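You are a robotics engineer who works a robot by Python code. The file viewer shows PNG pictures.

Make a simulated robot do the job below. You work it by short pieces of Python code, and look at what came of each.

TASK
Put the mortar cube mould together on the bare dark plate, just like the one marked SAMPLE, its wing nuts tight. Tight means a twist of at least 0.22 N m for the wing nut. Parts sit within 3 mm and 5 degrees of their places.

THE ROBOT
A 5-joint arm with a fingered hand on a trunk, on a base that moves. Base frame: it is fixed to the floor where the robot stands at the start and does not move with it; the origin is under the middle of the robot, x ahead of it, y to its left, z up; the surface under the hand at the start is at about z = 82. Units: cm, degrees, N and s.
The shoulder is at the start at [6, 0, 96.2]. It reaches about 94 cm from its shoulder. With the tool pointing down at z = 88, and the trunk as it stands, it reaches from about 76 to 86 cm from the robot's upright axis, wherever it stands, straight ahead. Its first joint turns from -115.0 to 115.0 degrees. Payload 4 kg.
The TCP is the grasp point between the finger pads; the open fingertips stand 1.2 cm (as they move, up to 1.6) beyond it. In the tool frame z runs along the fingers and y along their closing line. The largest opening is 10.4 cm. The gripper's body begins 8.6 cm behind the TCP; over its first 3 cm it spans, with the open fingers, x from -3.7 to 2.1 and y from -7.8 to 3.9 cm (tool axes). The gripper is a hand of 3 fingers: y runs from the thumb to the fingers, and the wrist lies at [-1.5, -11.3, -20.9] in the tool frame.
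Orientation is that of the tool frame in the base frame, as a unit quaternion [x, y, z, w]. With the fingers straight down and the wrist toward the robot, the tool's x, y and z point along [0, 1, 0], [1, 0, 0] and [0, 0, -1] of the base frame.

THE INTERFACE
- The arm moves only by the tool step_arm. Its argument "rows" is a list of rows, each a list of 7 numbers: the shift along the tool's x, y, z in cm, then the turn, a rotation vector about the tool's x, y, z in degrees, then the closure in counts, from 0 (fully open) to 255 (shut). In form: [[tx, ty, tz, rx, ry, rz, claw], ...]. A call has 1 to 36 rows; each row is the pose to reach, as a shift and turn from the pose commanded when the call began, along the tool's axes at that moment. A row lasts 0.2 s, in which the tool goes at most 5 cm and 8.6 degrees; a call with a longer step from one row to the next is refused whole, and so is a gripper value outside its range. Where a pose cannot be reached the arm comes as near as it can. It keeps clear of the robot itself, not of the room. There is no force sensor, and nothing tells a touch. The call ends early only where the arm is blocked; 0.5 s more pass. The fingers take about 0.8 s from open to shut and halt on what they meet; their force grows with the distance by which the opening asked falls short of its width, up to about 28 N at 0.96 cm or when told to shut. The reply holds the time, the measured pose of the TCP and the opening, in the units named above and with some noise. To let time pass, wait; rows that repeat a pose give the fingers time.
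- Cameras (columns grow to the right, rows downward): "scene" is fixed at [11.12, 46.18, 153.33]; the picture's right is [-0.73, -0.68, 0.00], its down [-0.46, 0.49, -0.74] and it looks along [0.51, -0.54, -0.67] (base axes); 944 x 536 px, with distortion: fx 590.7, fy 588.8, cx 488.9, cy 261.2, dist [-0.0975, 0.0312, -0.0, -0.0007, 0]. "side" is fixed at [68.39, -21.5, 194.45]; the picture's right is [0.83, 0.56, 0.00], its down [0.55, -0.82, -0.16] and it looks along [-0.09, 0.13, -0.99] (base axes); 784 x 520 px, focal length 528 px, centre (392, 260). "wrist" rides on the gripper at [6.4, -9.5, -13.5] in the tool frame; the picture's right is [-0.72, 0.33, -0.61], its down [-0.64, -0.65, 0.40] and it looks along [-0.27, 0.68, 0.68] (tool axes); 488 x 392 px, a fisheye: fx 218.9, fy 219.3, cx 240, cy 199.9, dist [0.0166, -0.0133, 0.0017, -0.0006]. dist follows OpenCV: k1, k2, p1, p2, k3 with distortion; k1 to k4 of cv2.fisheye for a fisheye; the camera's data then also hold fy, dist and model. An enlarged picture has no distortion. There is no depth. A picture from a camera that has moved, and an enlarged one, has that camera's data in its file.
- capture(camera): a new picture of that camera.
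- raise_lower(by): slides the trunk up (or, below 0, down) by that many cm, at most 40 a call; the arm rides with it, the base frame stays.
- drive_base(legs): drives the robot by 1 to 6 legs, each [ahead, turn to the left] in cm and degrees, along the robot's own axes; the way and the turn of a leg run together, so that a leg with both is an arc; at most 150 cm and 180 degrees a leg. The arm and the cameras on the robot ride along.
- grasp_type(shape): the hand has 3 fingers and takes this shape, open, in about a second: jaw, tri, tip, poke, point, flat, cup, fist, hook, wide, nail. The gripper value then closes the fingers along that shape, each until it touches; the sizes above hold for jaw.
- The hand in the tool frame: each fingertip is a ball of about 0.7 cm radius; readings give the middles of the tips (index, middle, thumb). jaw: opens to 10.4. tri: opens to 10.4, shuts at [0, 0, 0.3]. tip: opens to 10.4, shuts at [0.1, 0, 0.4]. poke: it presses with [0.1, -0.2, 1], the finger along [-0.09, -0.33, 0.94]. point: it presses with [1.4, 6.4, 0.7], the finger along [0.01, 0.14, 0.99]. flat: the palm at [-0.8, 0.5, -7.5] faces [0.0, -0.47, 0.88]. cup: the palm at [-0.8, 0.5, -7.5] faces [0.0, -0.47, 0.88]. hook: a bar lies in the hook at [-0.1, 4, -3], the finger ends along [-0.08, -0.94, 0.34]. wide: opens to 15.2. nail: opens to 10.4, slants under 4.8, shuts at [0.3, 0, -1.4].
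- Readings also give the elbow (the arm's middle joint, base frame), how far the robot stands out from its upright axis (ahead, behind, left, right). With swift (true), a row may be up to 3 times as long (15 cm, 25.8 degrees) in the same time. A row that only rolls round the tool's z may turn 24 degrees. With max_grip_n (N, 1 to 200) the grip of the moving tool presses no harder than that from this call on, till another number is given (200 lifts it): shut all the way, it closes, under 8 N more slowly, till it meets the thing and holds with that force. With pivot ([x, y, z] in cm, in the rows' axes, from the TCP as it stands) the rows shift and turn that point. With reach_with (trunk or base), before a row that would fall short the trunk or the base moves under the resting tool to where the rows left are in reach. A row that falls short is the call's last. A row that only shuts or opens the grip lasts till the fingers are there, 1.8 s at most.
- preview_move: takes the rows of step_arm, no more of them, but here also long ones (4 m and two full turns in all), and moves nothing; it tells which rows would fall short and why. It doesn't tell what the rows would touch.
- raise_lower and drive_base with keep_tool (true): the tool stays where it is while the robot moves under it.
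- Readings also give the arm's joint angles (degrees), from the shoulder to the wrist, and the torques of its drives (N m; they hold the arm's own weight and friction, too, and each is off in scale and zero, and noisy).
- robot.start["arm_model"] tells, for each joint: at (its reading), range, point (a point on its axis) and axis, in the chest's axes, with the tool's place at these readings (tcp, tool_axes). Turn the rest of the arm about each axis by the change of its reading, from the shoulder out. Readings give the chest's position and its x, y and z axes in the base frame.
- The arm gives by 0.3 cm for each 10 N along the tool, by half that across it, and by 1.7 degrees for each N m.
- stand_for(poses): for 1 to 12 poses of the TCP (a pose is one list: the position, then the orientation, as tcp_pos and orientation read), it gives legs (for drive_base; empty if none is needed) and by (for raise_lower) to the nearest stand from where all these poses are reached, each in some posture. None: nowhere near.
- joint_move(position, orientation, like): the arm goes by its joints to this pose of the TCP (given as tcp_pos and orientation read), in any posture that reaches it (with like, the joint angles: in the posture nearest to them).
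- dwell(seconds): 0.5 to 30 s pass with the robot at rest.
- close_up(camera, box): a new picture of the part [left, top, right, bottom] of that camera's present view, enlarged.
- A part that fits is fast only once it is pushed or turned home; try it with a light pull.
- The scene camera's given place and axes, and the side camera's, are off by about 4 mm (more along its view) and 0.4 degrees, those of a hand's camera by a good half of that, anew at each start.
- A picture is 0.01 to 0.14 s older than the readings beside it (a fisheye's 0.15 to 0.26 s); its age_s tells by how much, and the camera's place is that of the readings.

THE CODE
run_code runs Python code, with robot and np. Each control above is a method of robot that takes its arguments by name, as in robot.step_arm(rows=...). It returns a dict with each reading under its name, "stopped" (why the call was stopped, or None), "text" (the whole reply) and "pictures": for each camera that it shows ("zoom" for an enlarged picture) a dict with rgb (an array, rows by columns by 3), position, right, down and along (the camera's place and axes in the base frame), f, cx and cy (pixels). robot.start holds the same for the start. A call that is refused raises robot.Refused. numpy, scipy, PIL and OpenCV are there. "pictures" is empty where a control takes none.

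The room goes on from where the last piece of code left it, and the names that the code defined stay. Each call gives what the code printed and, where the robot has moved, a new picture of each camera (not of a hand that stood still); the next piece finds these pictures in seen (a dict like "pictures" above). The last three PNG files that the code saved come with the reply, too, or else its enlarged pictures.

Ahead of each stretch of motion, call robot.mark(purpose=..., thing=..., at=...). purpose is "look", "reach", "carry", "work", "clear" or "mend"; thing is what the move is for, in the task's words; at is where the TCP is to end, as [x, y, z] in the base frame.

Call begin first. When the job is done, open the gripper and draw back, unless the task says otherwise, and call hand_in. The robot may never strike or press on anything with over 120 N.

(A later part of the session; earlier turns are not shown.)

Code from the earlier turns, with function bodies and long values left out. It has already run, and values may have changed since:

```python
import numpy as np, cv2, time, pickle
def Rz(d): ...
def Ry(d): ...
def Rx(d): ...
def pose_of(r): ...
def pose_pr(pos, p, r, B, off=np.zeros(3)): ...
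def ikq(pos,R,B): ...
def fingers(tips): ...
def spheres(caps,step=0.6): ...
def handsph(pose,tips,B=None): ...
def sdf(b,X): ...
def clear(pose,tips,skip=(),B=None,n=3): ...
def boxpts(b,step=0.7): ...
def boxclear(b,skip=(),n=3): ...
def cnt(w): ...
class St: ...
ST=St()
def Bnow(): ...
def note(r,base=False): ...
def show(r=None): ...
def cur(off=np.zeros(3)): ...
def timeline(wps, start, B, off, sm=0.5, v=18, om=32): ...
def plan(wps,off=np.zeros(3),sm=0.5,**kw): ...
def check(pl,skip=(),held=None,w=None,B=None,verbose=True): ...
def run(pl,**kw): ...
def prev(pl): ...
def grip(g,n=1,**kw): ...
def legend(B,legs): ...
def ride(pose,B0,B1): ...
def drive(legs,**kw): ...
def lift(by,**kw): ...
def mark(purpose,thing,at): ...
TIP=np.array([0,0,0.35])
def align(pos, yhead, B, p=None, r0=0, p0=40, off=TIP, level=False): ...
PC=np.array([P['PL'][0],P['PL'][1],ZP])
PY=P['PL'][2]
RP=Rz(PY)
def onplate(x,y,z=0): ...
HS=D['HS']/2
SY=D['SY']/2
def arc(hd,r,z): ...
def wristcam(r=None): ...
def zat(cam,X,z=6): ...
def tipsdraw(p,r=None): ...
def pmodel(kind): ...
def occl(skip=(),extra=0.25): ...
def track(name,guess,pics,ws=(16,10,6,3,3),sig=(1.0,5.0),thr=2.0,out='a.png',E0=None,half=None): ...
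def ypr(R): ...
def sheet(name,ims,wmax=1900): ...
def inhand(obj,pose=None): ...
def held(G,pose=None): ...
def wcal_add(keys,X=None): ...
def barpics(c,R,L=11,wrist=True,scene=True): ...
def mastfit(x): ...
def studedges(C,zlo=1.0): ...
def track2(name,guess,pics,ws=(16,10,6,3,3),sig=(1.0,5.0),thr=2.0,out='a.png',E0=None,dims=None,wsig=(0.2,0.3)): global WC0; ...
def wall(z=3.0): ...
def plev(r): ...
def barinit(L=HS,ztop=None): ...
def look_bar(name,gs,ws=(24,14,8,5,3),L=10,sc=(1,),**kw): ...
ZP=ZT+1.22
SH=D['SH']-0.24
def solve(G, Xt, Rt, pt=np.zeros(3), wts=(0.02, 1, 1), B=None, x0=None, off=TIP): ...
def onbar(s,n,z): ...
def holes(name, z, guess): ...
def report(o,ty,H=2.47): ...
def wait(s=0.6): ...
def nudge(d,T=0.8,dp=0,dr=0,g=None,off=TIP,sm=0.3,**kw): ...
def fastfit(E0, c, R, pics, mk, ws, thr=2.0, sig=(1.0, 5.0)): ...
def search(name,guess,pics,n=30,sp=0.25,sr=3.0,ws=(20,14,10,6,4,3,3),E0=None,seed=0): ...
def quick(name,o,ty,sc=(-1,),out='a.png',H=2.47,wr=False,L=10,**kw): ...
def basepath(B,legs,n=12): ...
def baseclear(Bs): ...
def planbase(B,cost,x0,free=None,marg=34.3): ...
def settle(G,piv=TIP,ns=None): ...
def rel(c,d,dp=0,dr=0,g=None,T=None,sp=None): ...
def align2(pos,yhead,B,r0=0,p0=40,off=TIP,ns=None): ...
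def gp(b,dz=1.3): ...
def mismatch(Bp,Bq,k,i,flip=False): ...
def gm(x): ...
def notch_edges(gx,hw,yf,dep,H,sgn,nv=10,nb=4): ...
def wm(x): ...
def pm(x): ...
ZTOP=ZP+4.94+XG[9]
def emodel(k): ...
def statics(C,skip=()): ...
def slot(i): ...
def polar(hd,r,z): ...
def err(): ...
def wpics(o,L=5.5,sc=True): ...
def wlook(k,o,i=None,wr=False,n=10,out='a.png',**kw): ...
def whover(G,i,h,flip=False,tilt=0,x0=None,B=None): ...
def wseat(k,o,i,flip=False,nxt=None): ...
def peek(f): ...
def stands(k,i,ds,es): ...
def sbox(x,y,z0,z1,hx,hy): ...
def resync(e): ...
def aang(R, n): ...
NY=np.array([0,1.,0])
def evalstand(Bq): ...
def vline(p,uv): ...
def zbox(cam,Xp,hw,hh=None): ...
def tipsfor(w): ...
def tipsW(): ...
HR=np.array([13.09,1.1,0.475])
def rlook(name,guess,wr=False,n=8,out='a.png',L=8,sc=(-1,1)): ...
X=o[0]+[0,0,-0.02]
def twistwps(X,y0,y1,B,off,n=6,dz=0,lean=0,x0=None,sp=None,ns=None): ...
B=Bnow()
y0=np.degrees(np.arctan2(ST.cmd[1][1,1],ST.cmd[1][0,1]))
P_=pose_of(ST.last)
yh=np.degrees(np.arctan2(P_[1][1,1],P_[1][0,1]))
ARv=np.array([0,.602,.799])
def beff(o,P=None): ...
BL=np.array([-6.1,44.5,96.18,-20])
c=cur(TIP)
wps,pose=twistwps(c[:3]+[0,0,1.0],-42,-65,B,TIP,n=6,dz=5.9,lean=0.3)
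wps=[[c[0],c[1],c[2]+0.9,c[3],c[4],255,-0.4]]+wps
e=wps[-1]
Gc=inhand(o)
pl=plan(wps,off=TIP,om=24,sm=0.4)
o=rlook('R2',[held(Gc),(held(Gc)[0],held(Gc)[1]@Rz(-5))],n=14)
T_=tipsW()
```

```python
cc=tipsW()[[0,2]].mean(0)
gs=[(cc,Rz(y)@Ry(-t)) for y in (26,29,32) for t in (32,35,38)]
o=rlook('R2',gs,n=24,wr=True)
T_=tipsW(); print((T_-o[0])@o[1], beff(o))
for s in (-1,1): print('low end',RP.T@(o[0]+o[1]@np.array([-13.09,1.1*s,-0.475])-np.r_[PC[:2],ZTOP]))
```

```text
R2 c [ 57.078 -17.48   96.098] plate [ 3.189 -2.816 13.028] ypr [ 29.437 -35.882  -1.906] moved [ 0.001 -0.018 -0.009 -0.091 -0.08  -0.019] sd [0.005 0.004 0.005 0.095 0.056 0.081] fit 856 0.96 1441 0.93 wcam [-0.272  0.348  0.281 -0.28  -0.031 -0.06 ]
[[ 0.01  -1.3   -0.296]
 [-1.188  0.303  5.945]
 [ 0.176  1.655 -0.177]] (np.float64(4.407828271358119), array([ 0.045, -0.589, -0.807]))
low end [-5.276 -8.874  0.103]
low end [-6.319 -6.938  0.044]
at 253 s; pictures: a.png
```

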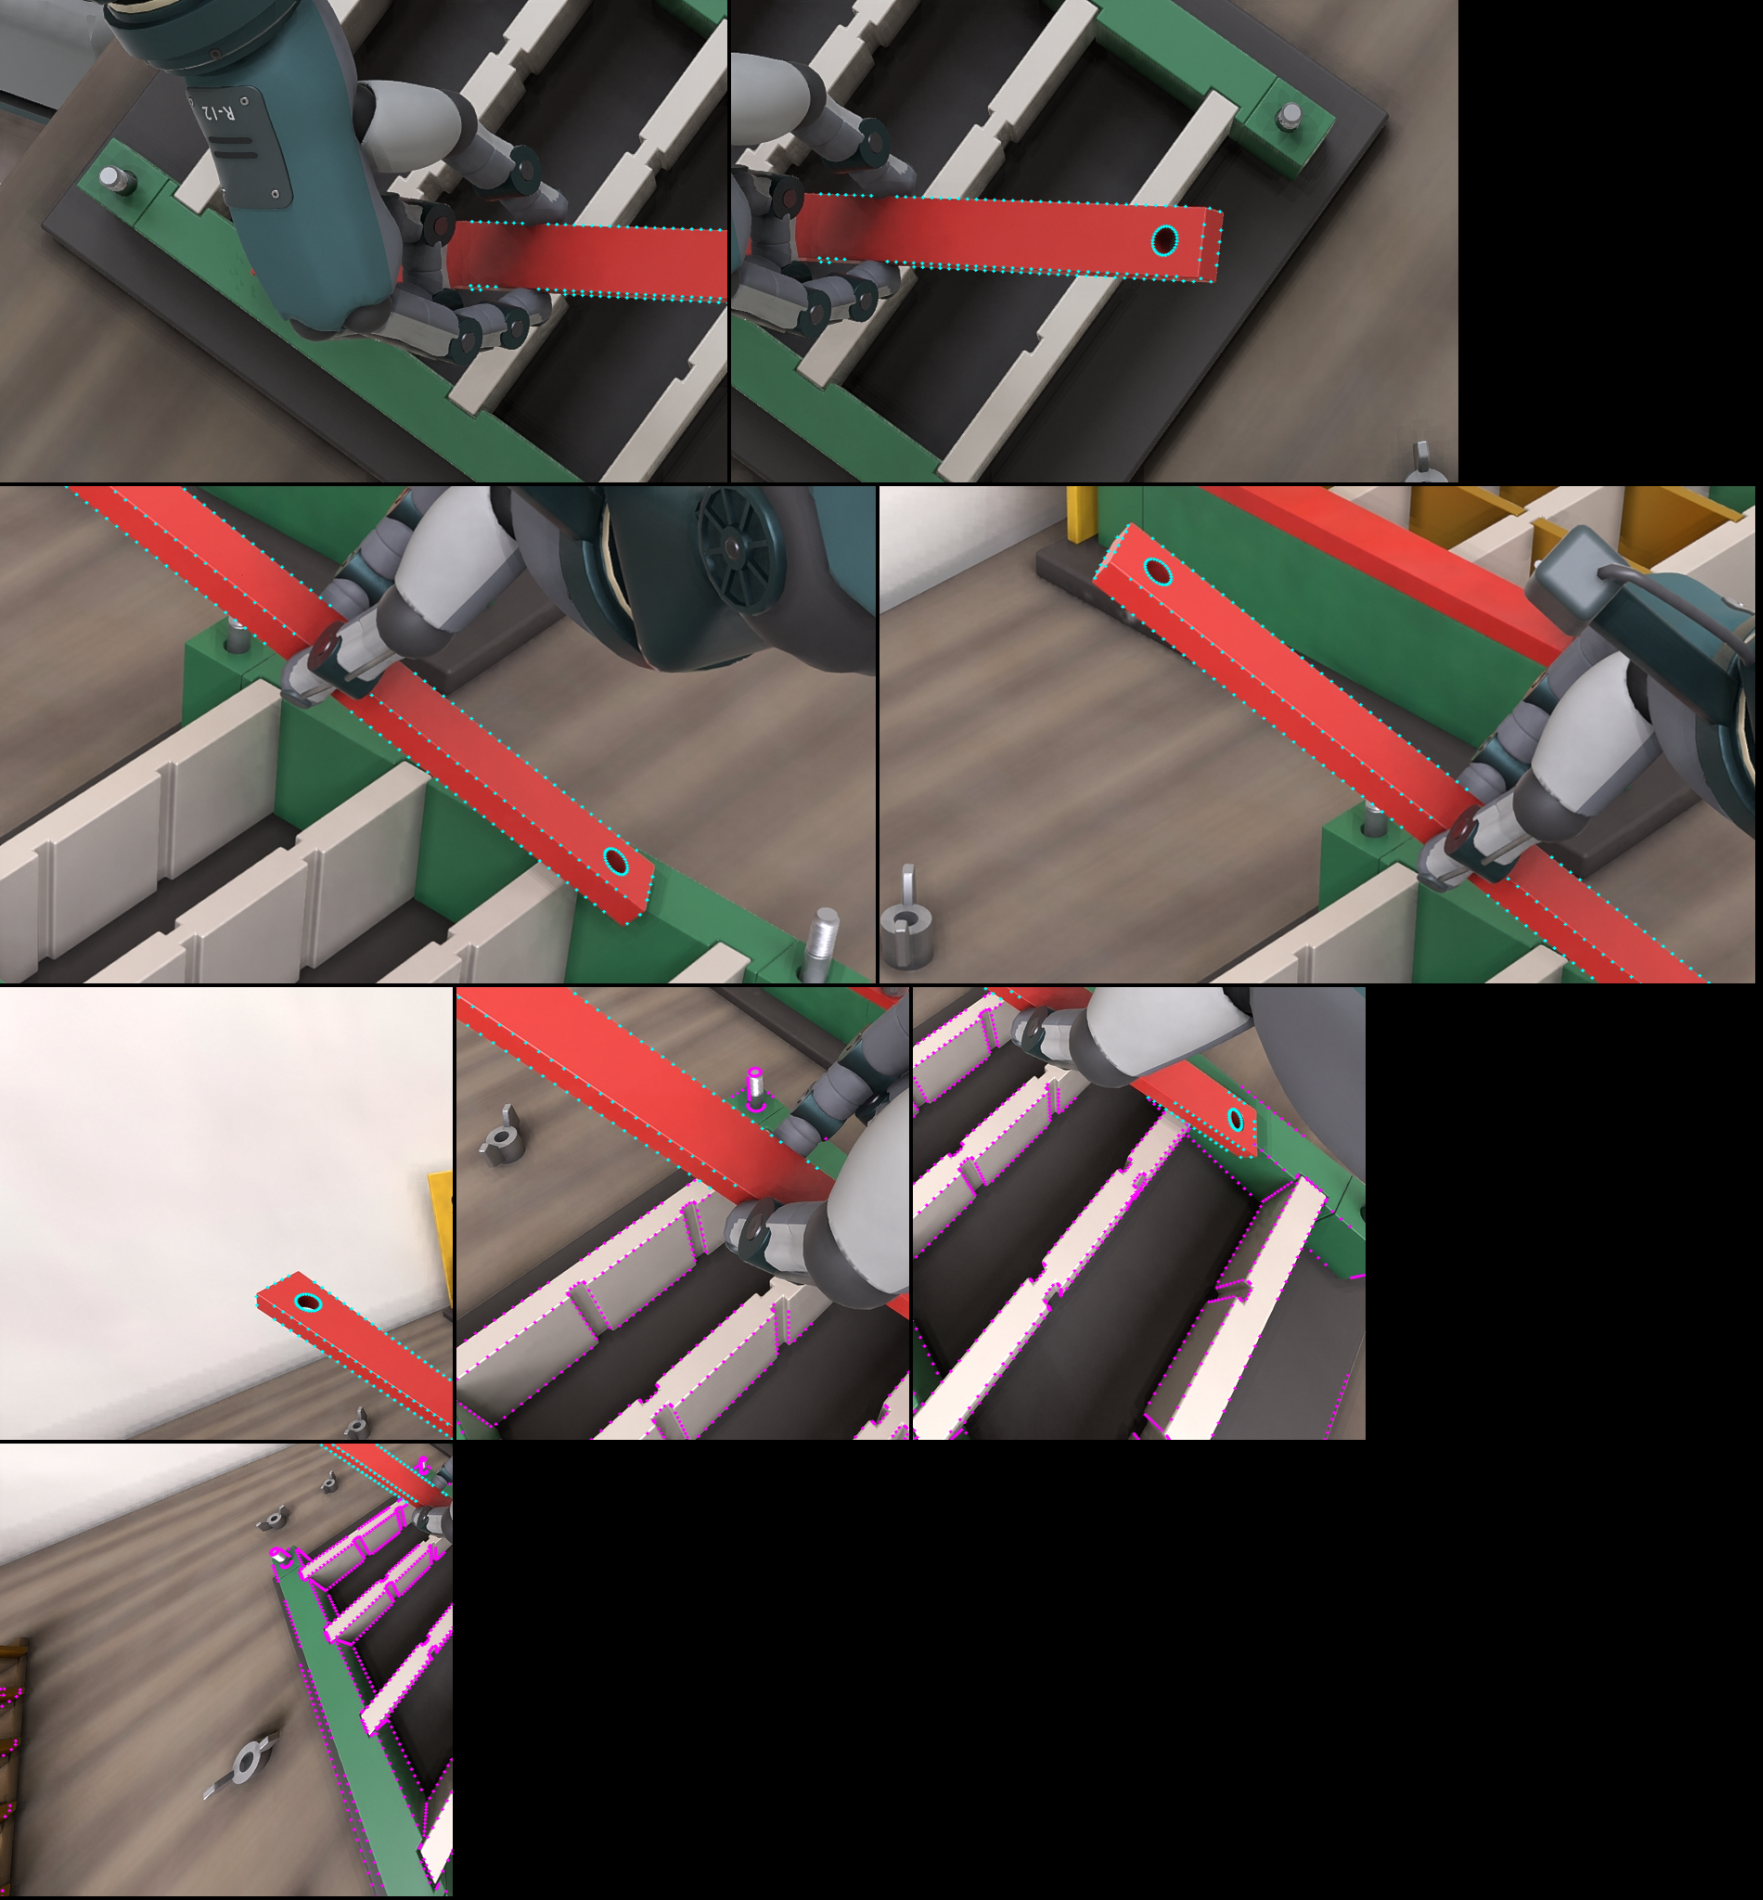

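```python
c=cur(TIP); B=Bnow()
wps=[]
x=c[3:5]
for f in (0.33,0.66,0.9,1.0):
    t_=np.radians(35.9)*(1-f)+np.radians(1.6)*f
    dz=13.09*(np.sin(t_)-np.sin(np.radians(35.9)))+0.475*(np.cos(t_)-np.cos(np.radians(35.9)))
    dh=(np.cos(t_)-np.cos(np.radians(35.9)))/(1-np.cos(np.radians(35.9)))
    Xi=c[:3]+RP@np.array([2.7*dh,0.8*dh,dz])
    wps.append(list(Xi)+[c[3],c[4],255,0.35])
print(np.round(wps,2))
pl=plan(wps,off=TIP,sm=0.5); check(pl,w=2.0)
run(pl)
cc=tipsW()[[0,2]].mean(0)
gs=[(cc+[0,0,0.15],Rz(y)@Ry(-t)) for y in (24,27,30) for t in (1,3)]
o=rlook('R2',gs,n=16,wr=True)
T_=tipsW(); print((T_-o[0])@o[1], beff(o))
```

```text
[[ 58.45 -16.92  93.87  53.02  54.99 255.     0.35]
 [ 59.37 -16.69  91.46  53.02  54.99 255.     0.35]
 [ 59.7  -16.6   89.62  53.02  54.99 255.     0.35]
 [ 59.75 -16.59  88.84  53.02  54.99 255.     0.35]]
rows 9 joint margin 9.1 q_end [-23.69    4.529 137.901 -15.444  54.993] hand [(0.76, 'WD', 8), (1.49, 'WB', 8), (2.44, 'G2', 8), (4.81, 'WC', 8), (5.94, 'sFR', 5)] held []
t 255.3 tcp [ 59.55 -16.71  89.09] err [ 0.007 -0.016 -0.012] [ 0.363  0.712 -0.007] w 1.78 q [-23.7   4.3 137.5 -14.1  55.1] tq [  0.49 -11.34  -8.12  -1.79   0.23] B [  8.266   2.708  96.181 -45.816] tips [[-0.02, 1.46, 0.28], [-0.82, -0.26, -5.9], [0.03, -1.54, 0.33]]
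R2 c [ 59.843 -16.713  88.795] plate [ 5.921 -1.936  5.725] ypr [30.494 -1.177 -1.02 ] moved [ 0.002 -0.008  0.002 -0.155 -0.086 -0.025] sd [0.005 0.004 0.004 0.159 0.087 0.025] fit 829 0.95 899 0.93 wcam [ 0.006  0.47   0.218  0.334 -0.045  0.159]
[[-0.118 -1.322  0.037]
 [-4.611  0.382  4.362]
 [ 0.012  1.676  0.104]] (np.float64(39.58845729135347), array([ 0.493, -0.596, -0.634]))
at 255 s; pictures: scene, wrist, side, a.png
```

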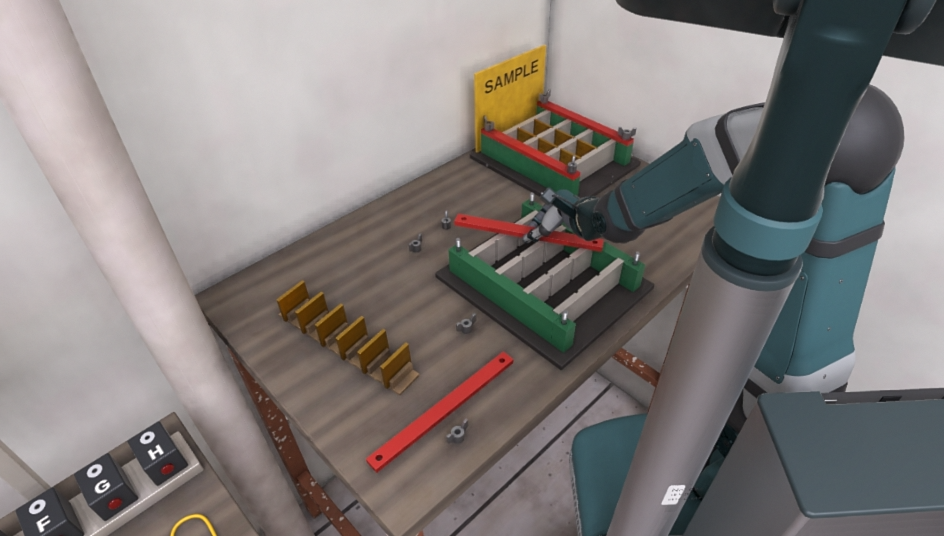

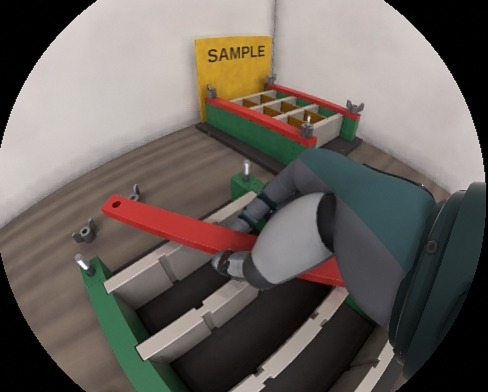

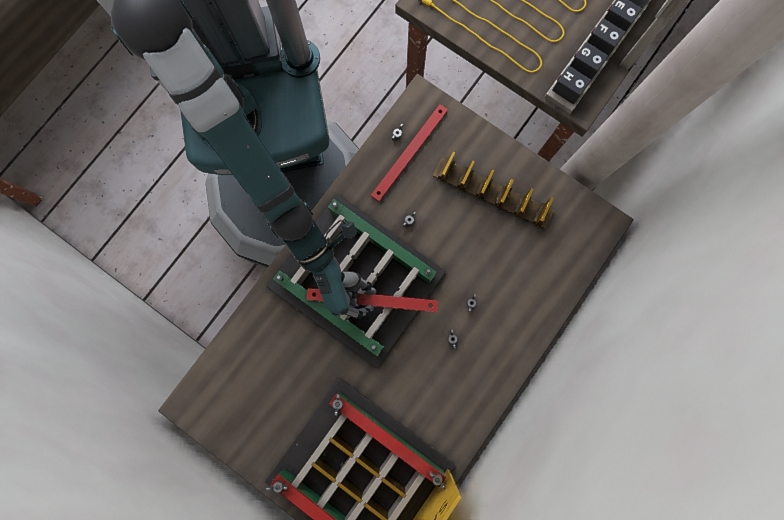

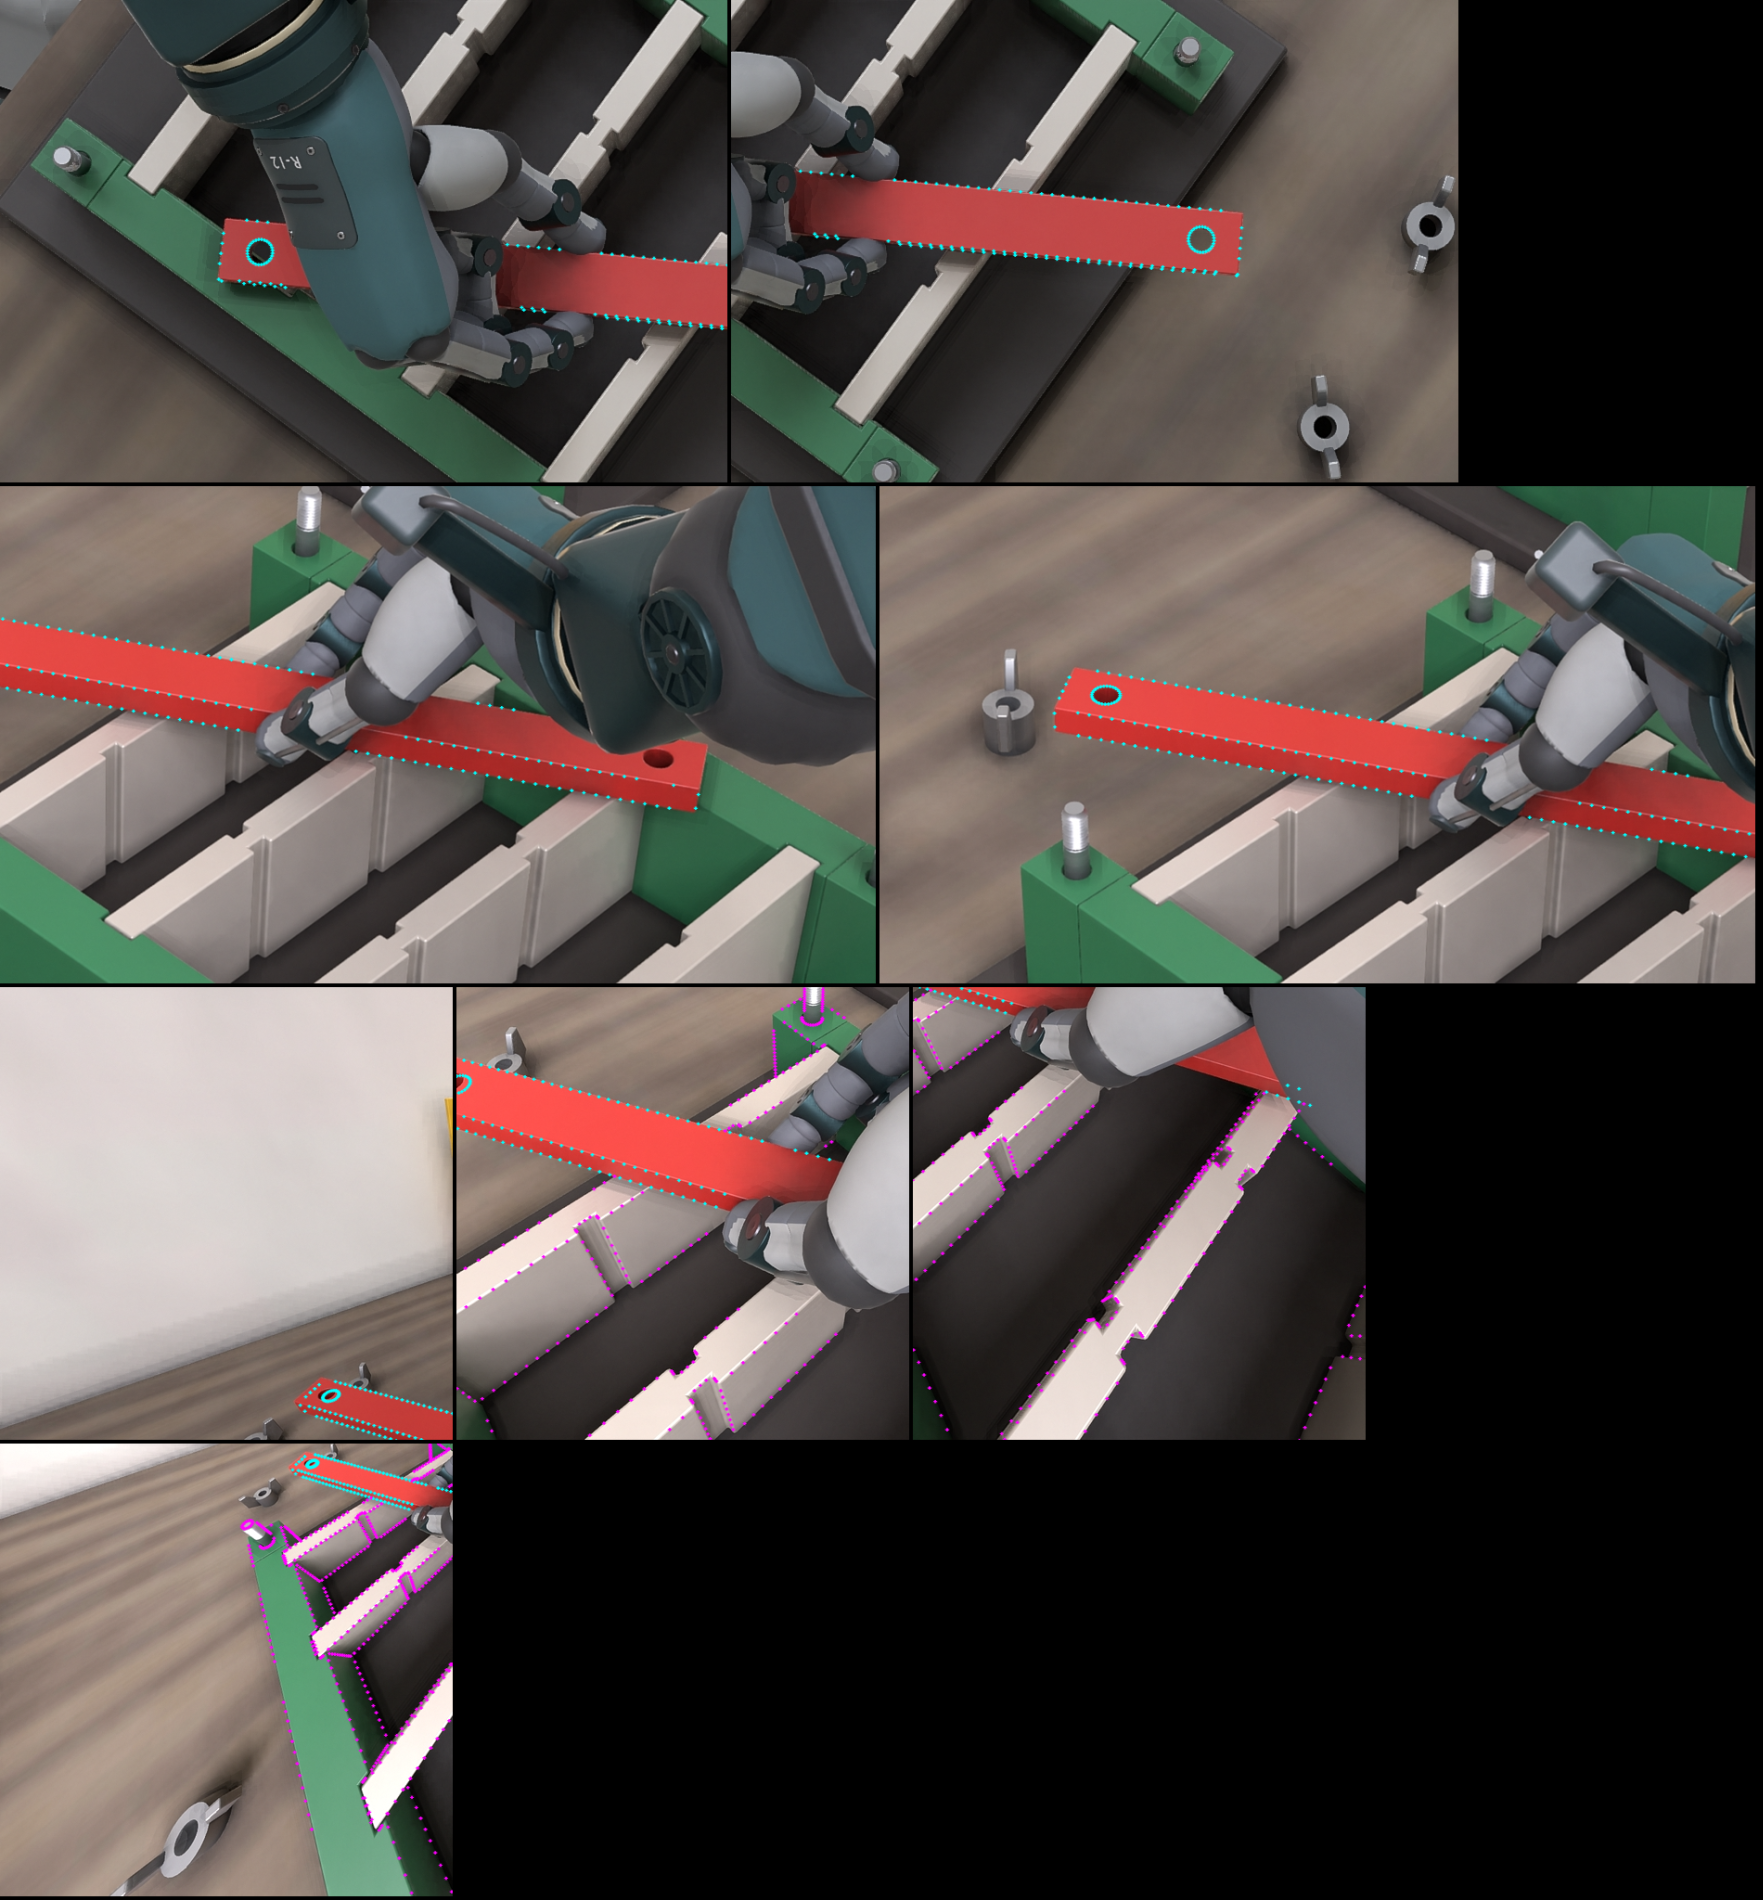

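```python
c=cur(TIP); Gc=inhand(o)
mark('carry','far red clamp bar',[53.6,-23.7,88.8])
run(plan([rel(c,(0,0,0.6),T=0.6),rel(c,(0,0,2.2),T=0.8)],off=TIP,sm=0.3))
h_=held(Gc)
gs=[(h_[0],h_[1]@Ry(-t)) for t in (0,3,6,9)]
o=rlook('R2',gs,n=16,wr=False)
T_=tipsW(); print((T_-o[0])@o[1], beff(o))
for s in (-1,1): print('ends',RP.T@(o[0]+o[1]@np.array([s*13.09,0,-0.475])-np.r_[PC[:2],ZTOP]))
```

```text
t 257.4 tcp [ 59.55 -16.71  91.24] err [ 0.007 -0.016 -0.062] [ 0.427  0.617 -0.12 ] w 1.78 q [-23.7   1.4 136.3 -10.   55.1] tq [  0.45 -11.28  -8.91  -1.66   0.22] B [  8.268   2.708  96.181 -45.816] tips [[-0.02, 1.46, 0.28], [-0.82, -0.26, -5.9], [0.03, -1.54, 0.33]]
R2 c [ 59.899 -16.743  90.954] plate [ 5.978 -1.964  7.884] ypr [ 29.988 -10.731  -0.55 ] moved [-0.001 -0.    -0.     0.    -0.002  0.003] sd [0.005 0.004 0.004 0.131 0.074 0.039] fit 587 0.97 12 1.0 wcam [-0.069  0.444  0.235  0.207 -0.031  0.12 ]
[[-0.135 -1.27   0.064]
 [-3.874  0.43   5.055]
 [-0.024  1.729  0.089]] (np.float64(33.033349229912595), array([ 0.388, -0.597, -0.702]))
ends [-5.083 -8.352  0.082]
ends [17.196  4.505  4.957]
at 257 s; pictures: scene, wrist, side, a.png
```

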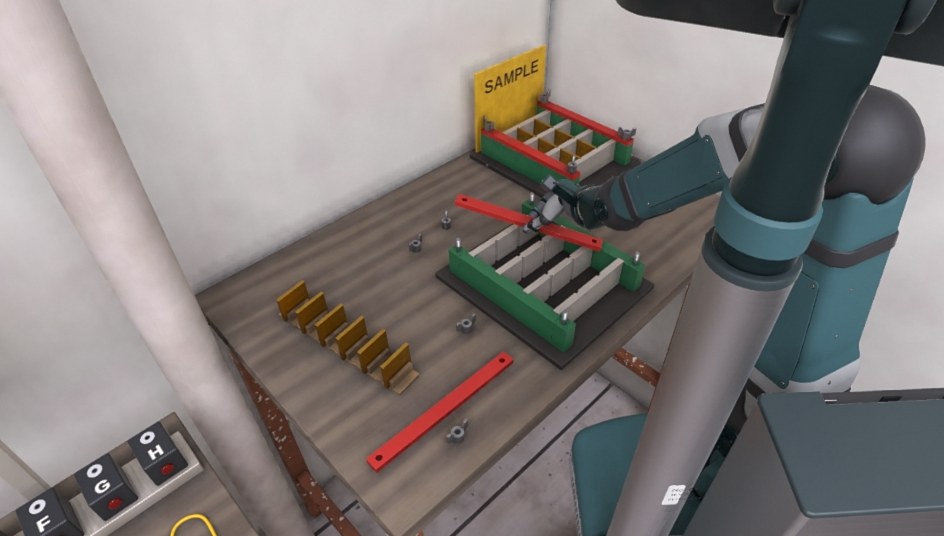

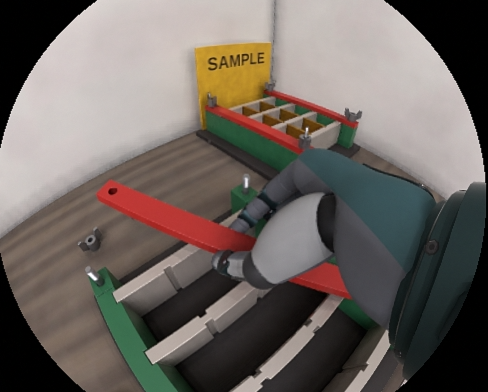

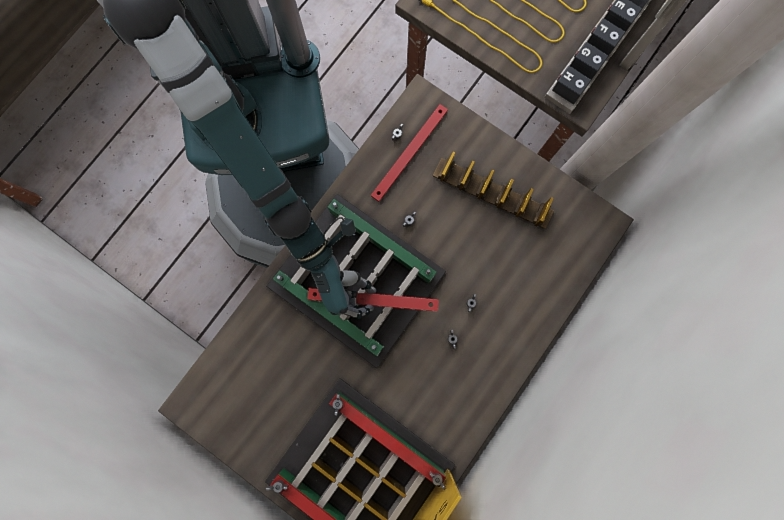

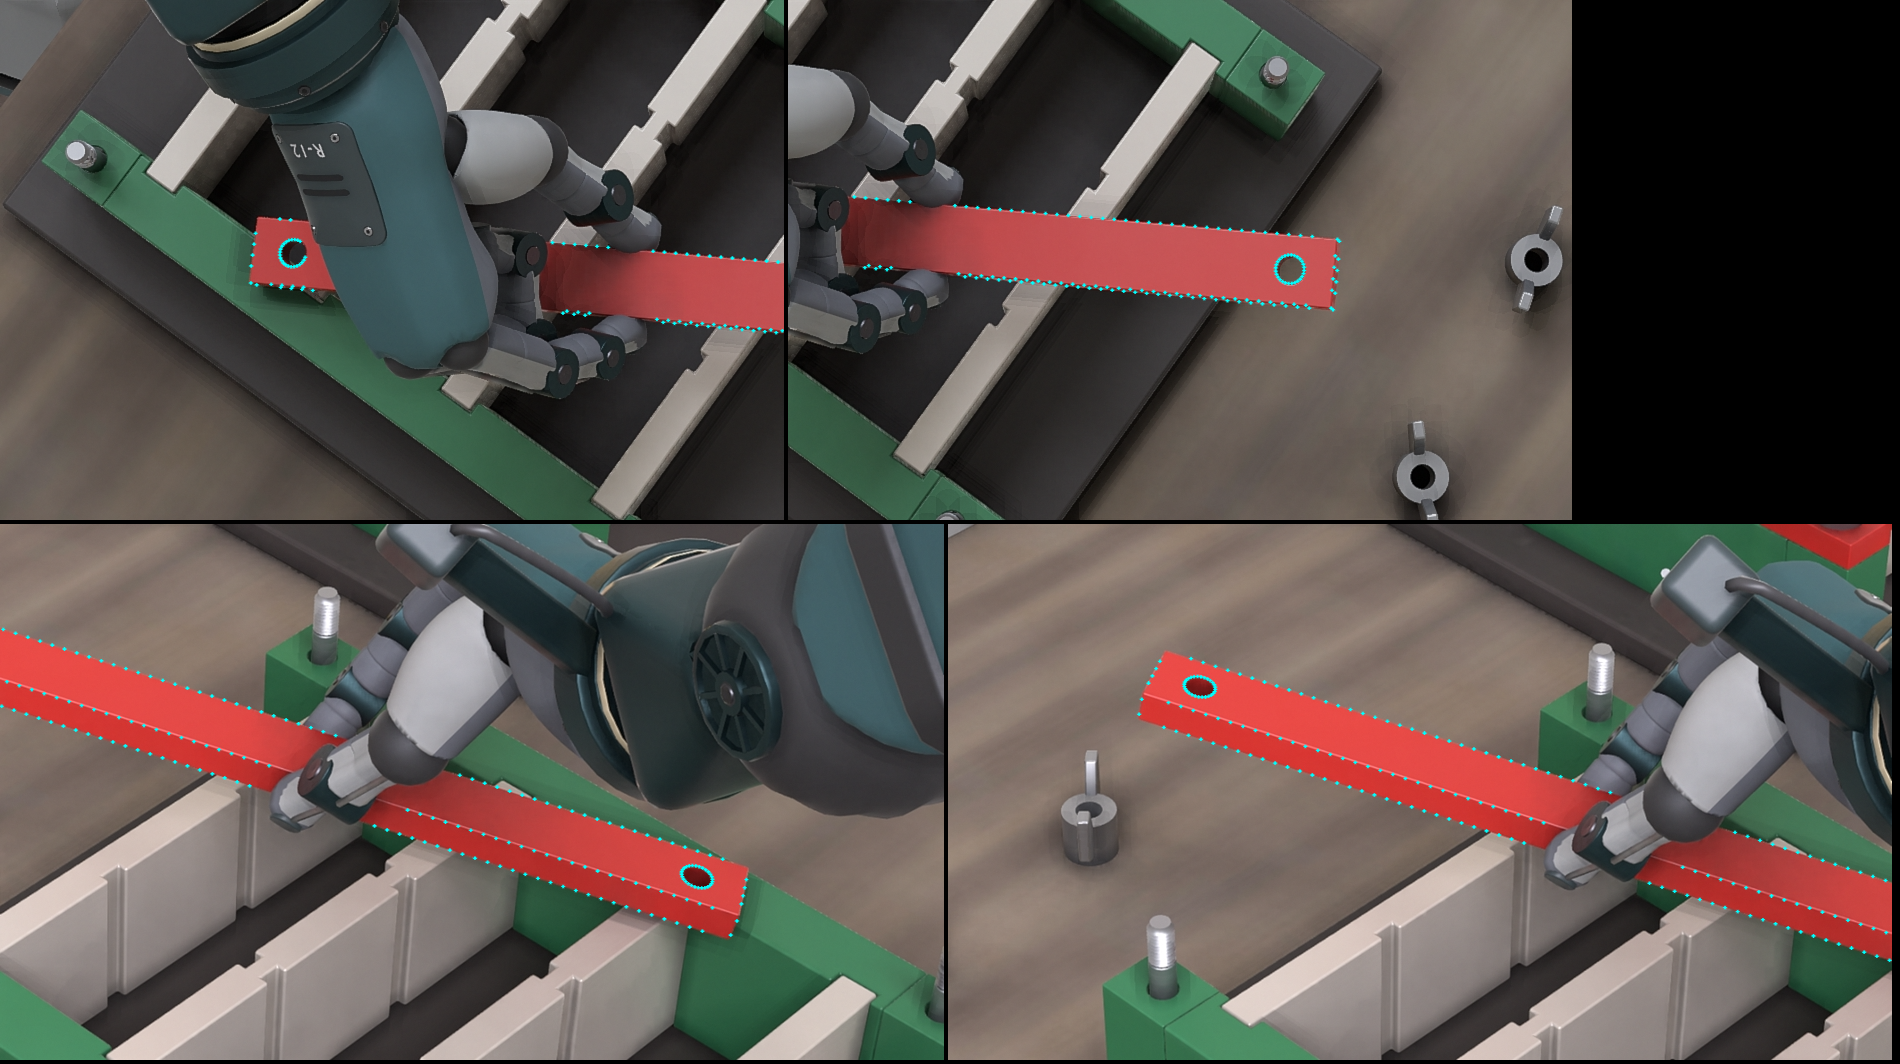

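```python
from scipy.optimize import least_squares
def hinge(o,off=TIP,P=None):
    "pinch point in the part, and the part's normal in the tool, against the commanded pose"
    P=P or ST.cmd; X_=P[0]+P[1]@off; n=P[1].T@o[1][:,1]
    return o[1].T@(X_-o[0]), n
def hingewp(Hh,ot,B=None,x0=None,off=TIP,g=255,wz=1.0):
    B=Bnow() if B is None else B; pl_,n=Hh; X_=ot[0]+ot[1]@pl_
    x0=cur(off)[3:5] if x0 is None else x0
    def f(x):
        d=pose_pr(X_,x[0],x[1],B,off)[1]@n-ot[1][:,1]; return d*np.array([1,1,wz])*57.3
    r=least_squares(f,x0); return list(X_)+list(r.x)+[g], np.linalg.norm(r.fun)
def barpose(hole,s,yaw,tilt,roll=0):
    "bar whose hole s (bottom) is at hole; yaw in base frame; tilt>0: +x end up"
    R=Rz(yaw)@Ry(-tilt)@Rx(roll); return (np.array(hole)-R@np.array([s*HS,0,-0.475]),R)
def stud(sx,sy,dz=0): 
    p=onplate(sx*HS,sy*SY); p[2]=ZP+SH+dz; return p
def holeoff(o,s,sx,sy):
    return RP.T@(o[0]+o[1]@np.array([s*HS,0,-0.475])-stud(sx,sy))
ZM=88.06
Hh=hinge(o); print(Hh)
E=o[0]+o[1]@np.array([-13.09,0,-0.475]); S_=stud(1,1)
yaw1=np.degrees(np.arctan2(S_[1]-E[1],S_[0]-E[0])); yaw0=ypr(o[1])[0]; print(yaw0,yaw1,np.linalg.norm((S_-E)[:2]))
tl=np.degrees(np.arcsin((S_[2]+0.45-ZM)/24.78)); print(tl)
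wps=[]; x0=None
for f in (0.25,0.5,0.75,1.0):
    yw=yaw0+(yaw1-yaw0)*f; t_=10.7+(tl-10.7)*f
    R=Rz(yw)@Ry(-t_); Ef=E+f*(barpose(stud(1,1,0.45),1,yaw1,tl)[0]+Rz(yaw1)@Ry(-tl)@np.array([-13.09,0,-0.475])-E)
    ot=(Ef-R@np.array([-13.09,0,-0.475]),R)
    w_,e=hingewp(Hh,ot,x0=x0); x0=w_[3:5]; wps.append(w_); print(np.round(w_,2),e)
pl=plan(wps,off=TIP,om=20,sm=0.5); check(pl,w=2.0)
mark('carry','red clamp bar',wps[-1][:3])
run(pl)
o=rlook('R2',[ot,(ot[0],ot[1]@Rz(-2))],n=12,wr=True,L=10)
print(holeoff(o,1,1,1))
```

```text
(array([-0.047,  0.203,  0.096]), array([-0.01 , -1.   , -0.002]))
27.638614847353963 44.074767637327554 24.33305847926198
6.592666670543464
[ 59.28 -15.83  90.81  48.94  49.53 255.  ] 5.563871926981134e-09
[ 58.75 -15.1   90.58  46.33  44.52 255.  ] 8.012676145458356e-10
[ 58.15 -14.41  90.35  44.2   39.7  255.  ] 1.8004049716254327e-10
[ 57.5  -13.76  90.12  42.46  35.   255.  ] 4.129990715360854e-11
rows 9 joint margin 10.4 q_end [-26.564  -0.798 132.874   5.471  35.001] hand [(1.45, 'WD', 8), (2.99, 'WB', 0), (4.19, 'WC', 8), (4.56, 'G2', 0), (5.81, 'G1', 8)] held []
t 259.6 tcp [ 57.43 -13.88  90.44] err [ 0.026 -0.03  -0.007] [0.01  0.499 0.062] w 1.68 q [-26.5  -0.6 132.4   6.2  34.8] tq [  0.05 -10.76  -8.99  -1.34   0.15] B [  8.269   2.707  96.181 -45.815] tips [[-0.02, 1.46, 0.28], [-0.82, -0.26, -5.9], [0.27, -1.6, 0.27]]
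R2 c [ 57.81  -13.895  89.941] plate [3.774 0.796 6.871] ypr [39.565  4.975  0.468] moved [ 0.003  0.071  0.048 -0.984  1.18  -1.827] sd [0.006 0.008 0.007 0.128 0.102 0.049] fit 797 0.92 1110 0.9 wcam [-0.258  0.581  0.333  0.099  0.332  0.511]
[ 1.027 -1.085 -2.001]
at 260 s; pictures: scene, wrist, side, a.png
```

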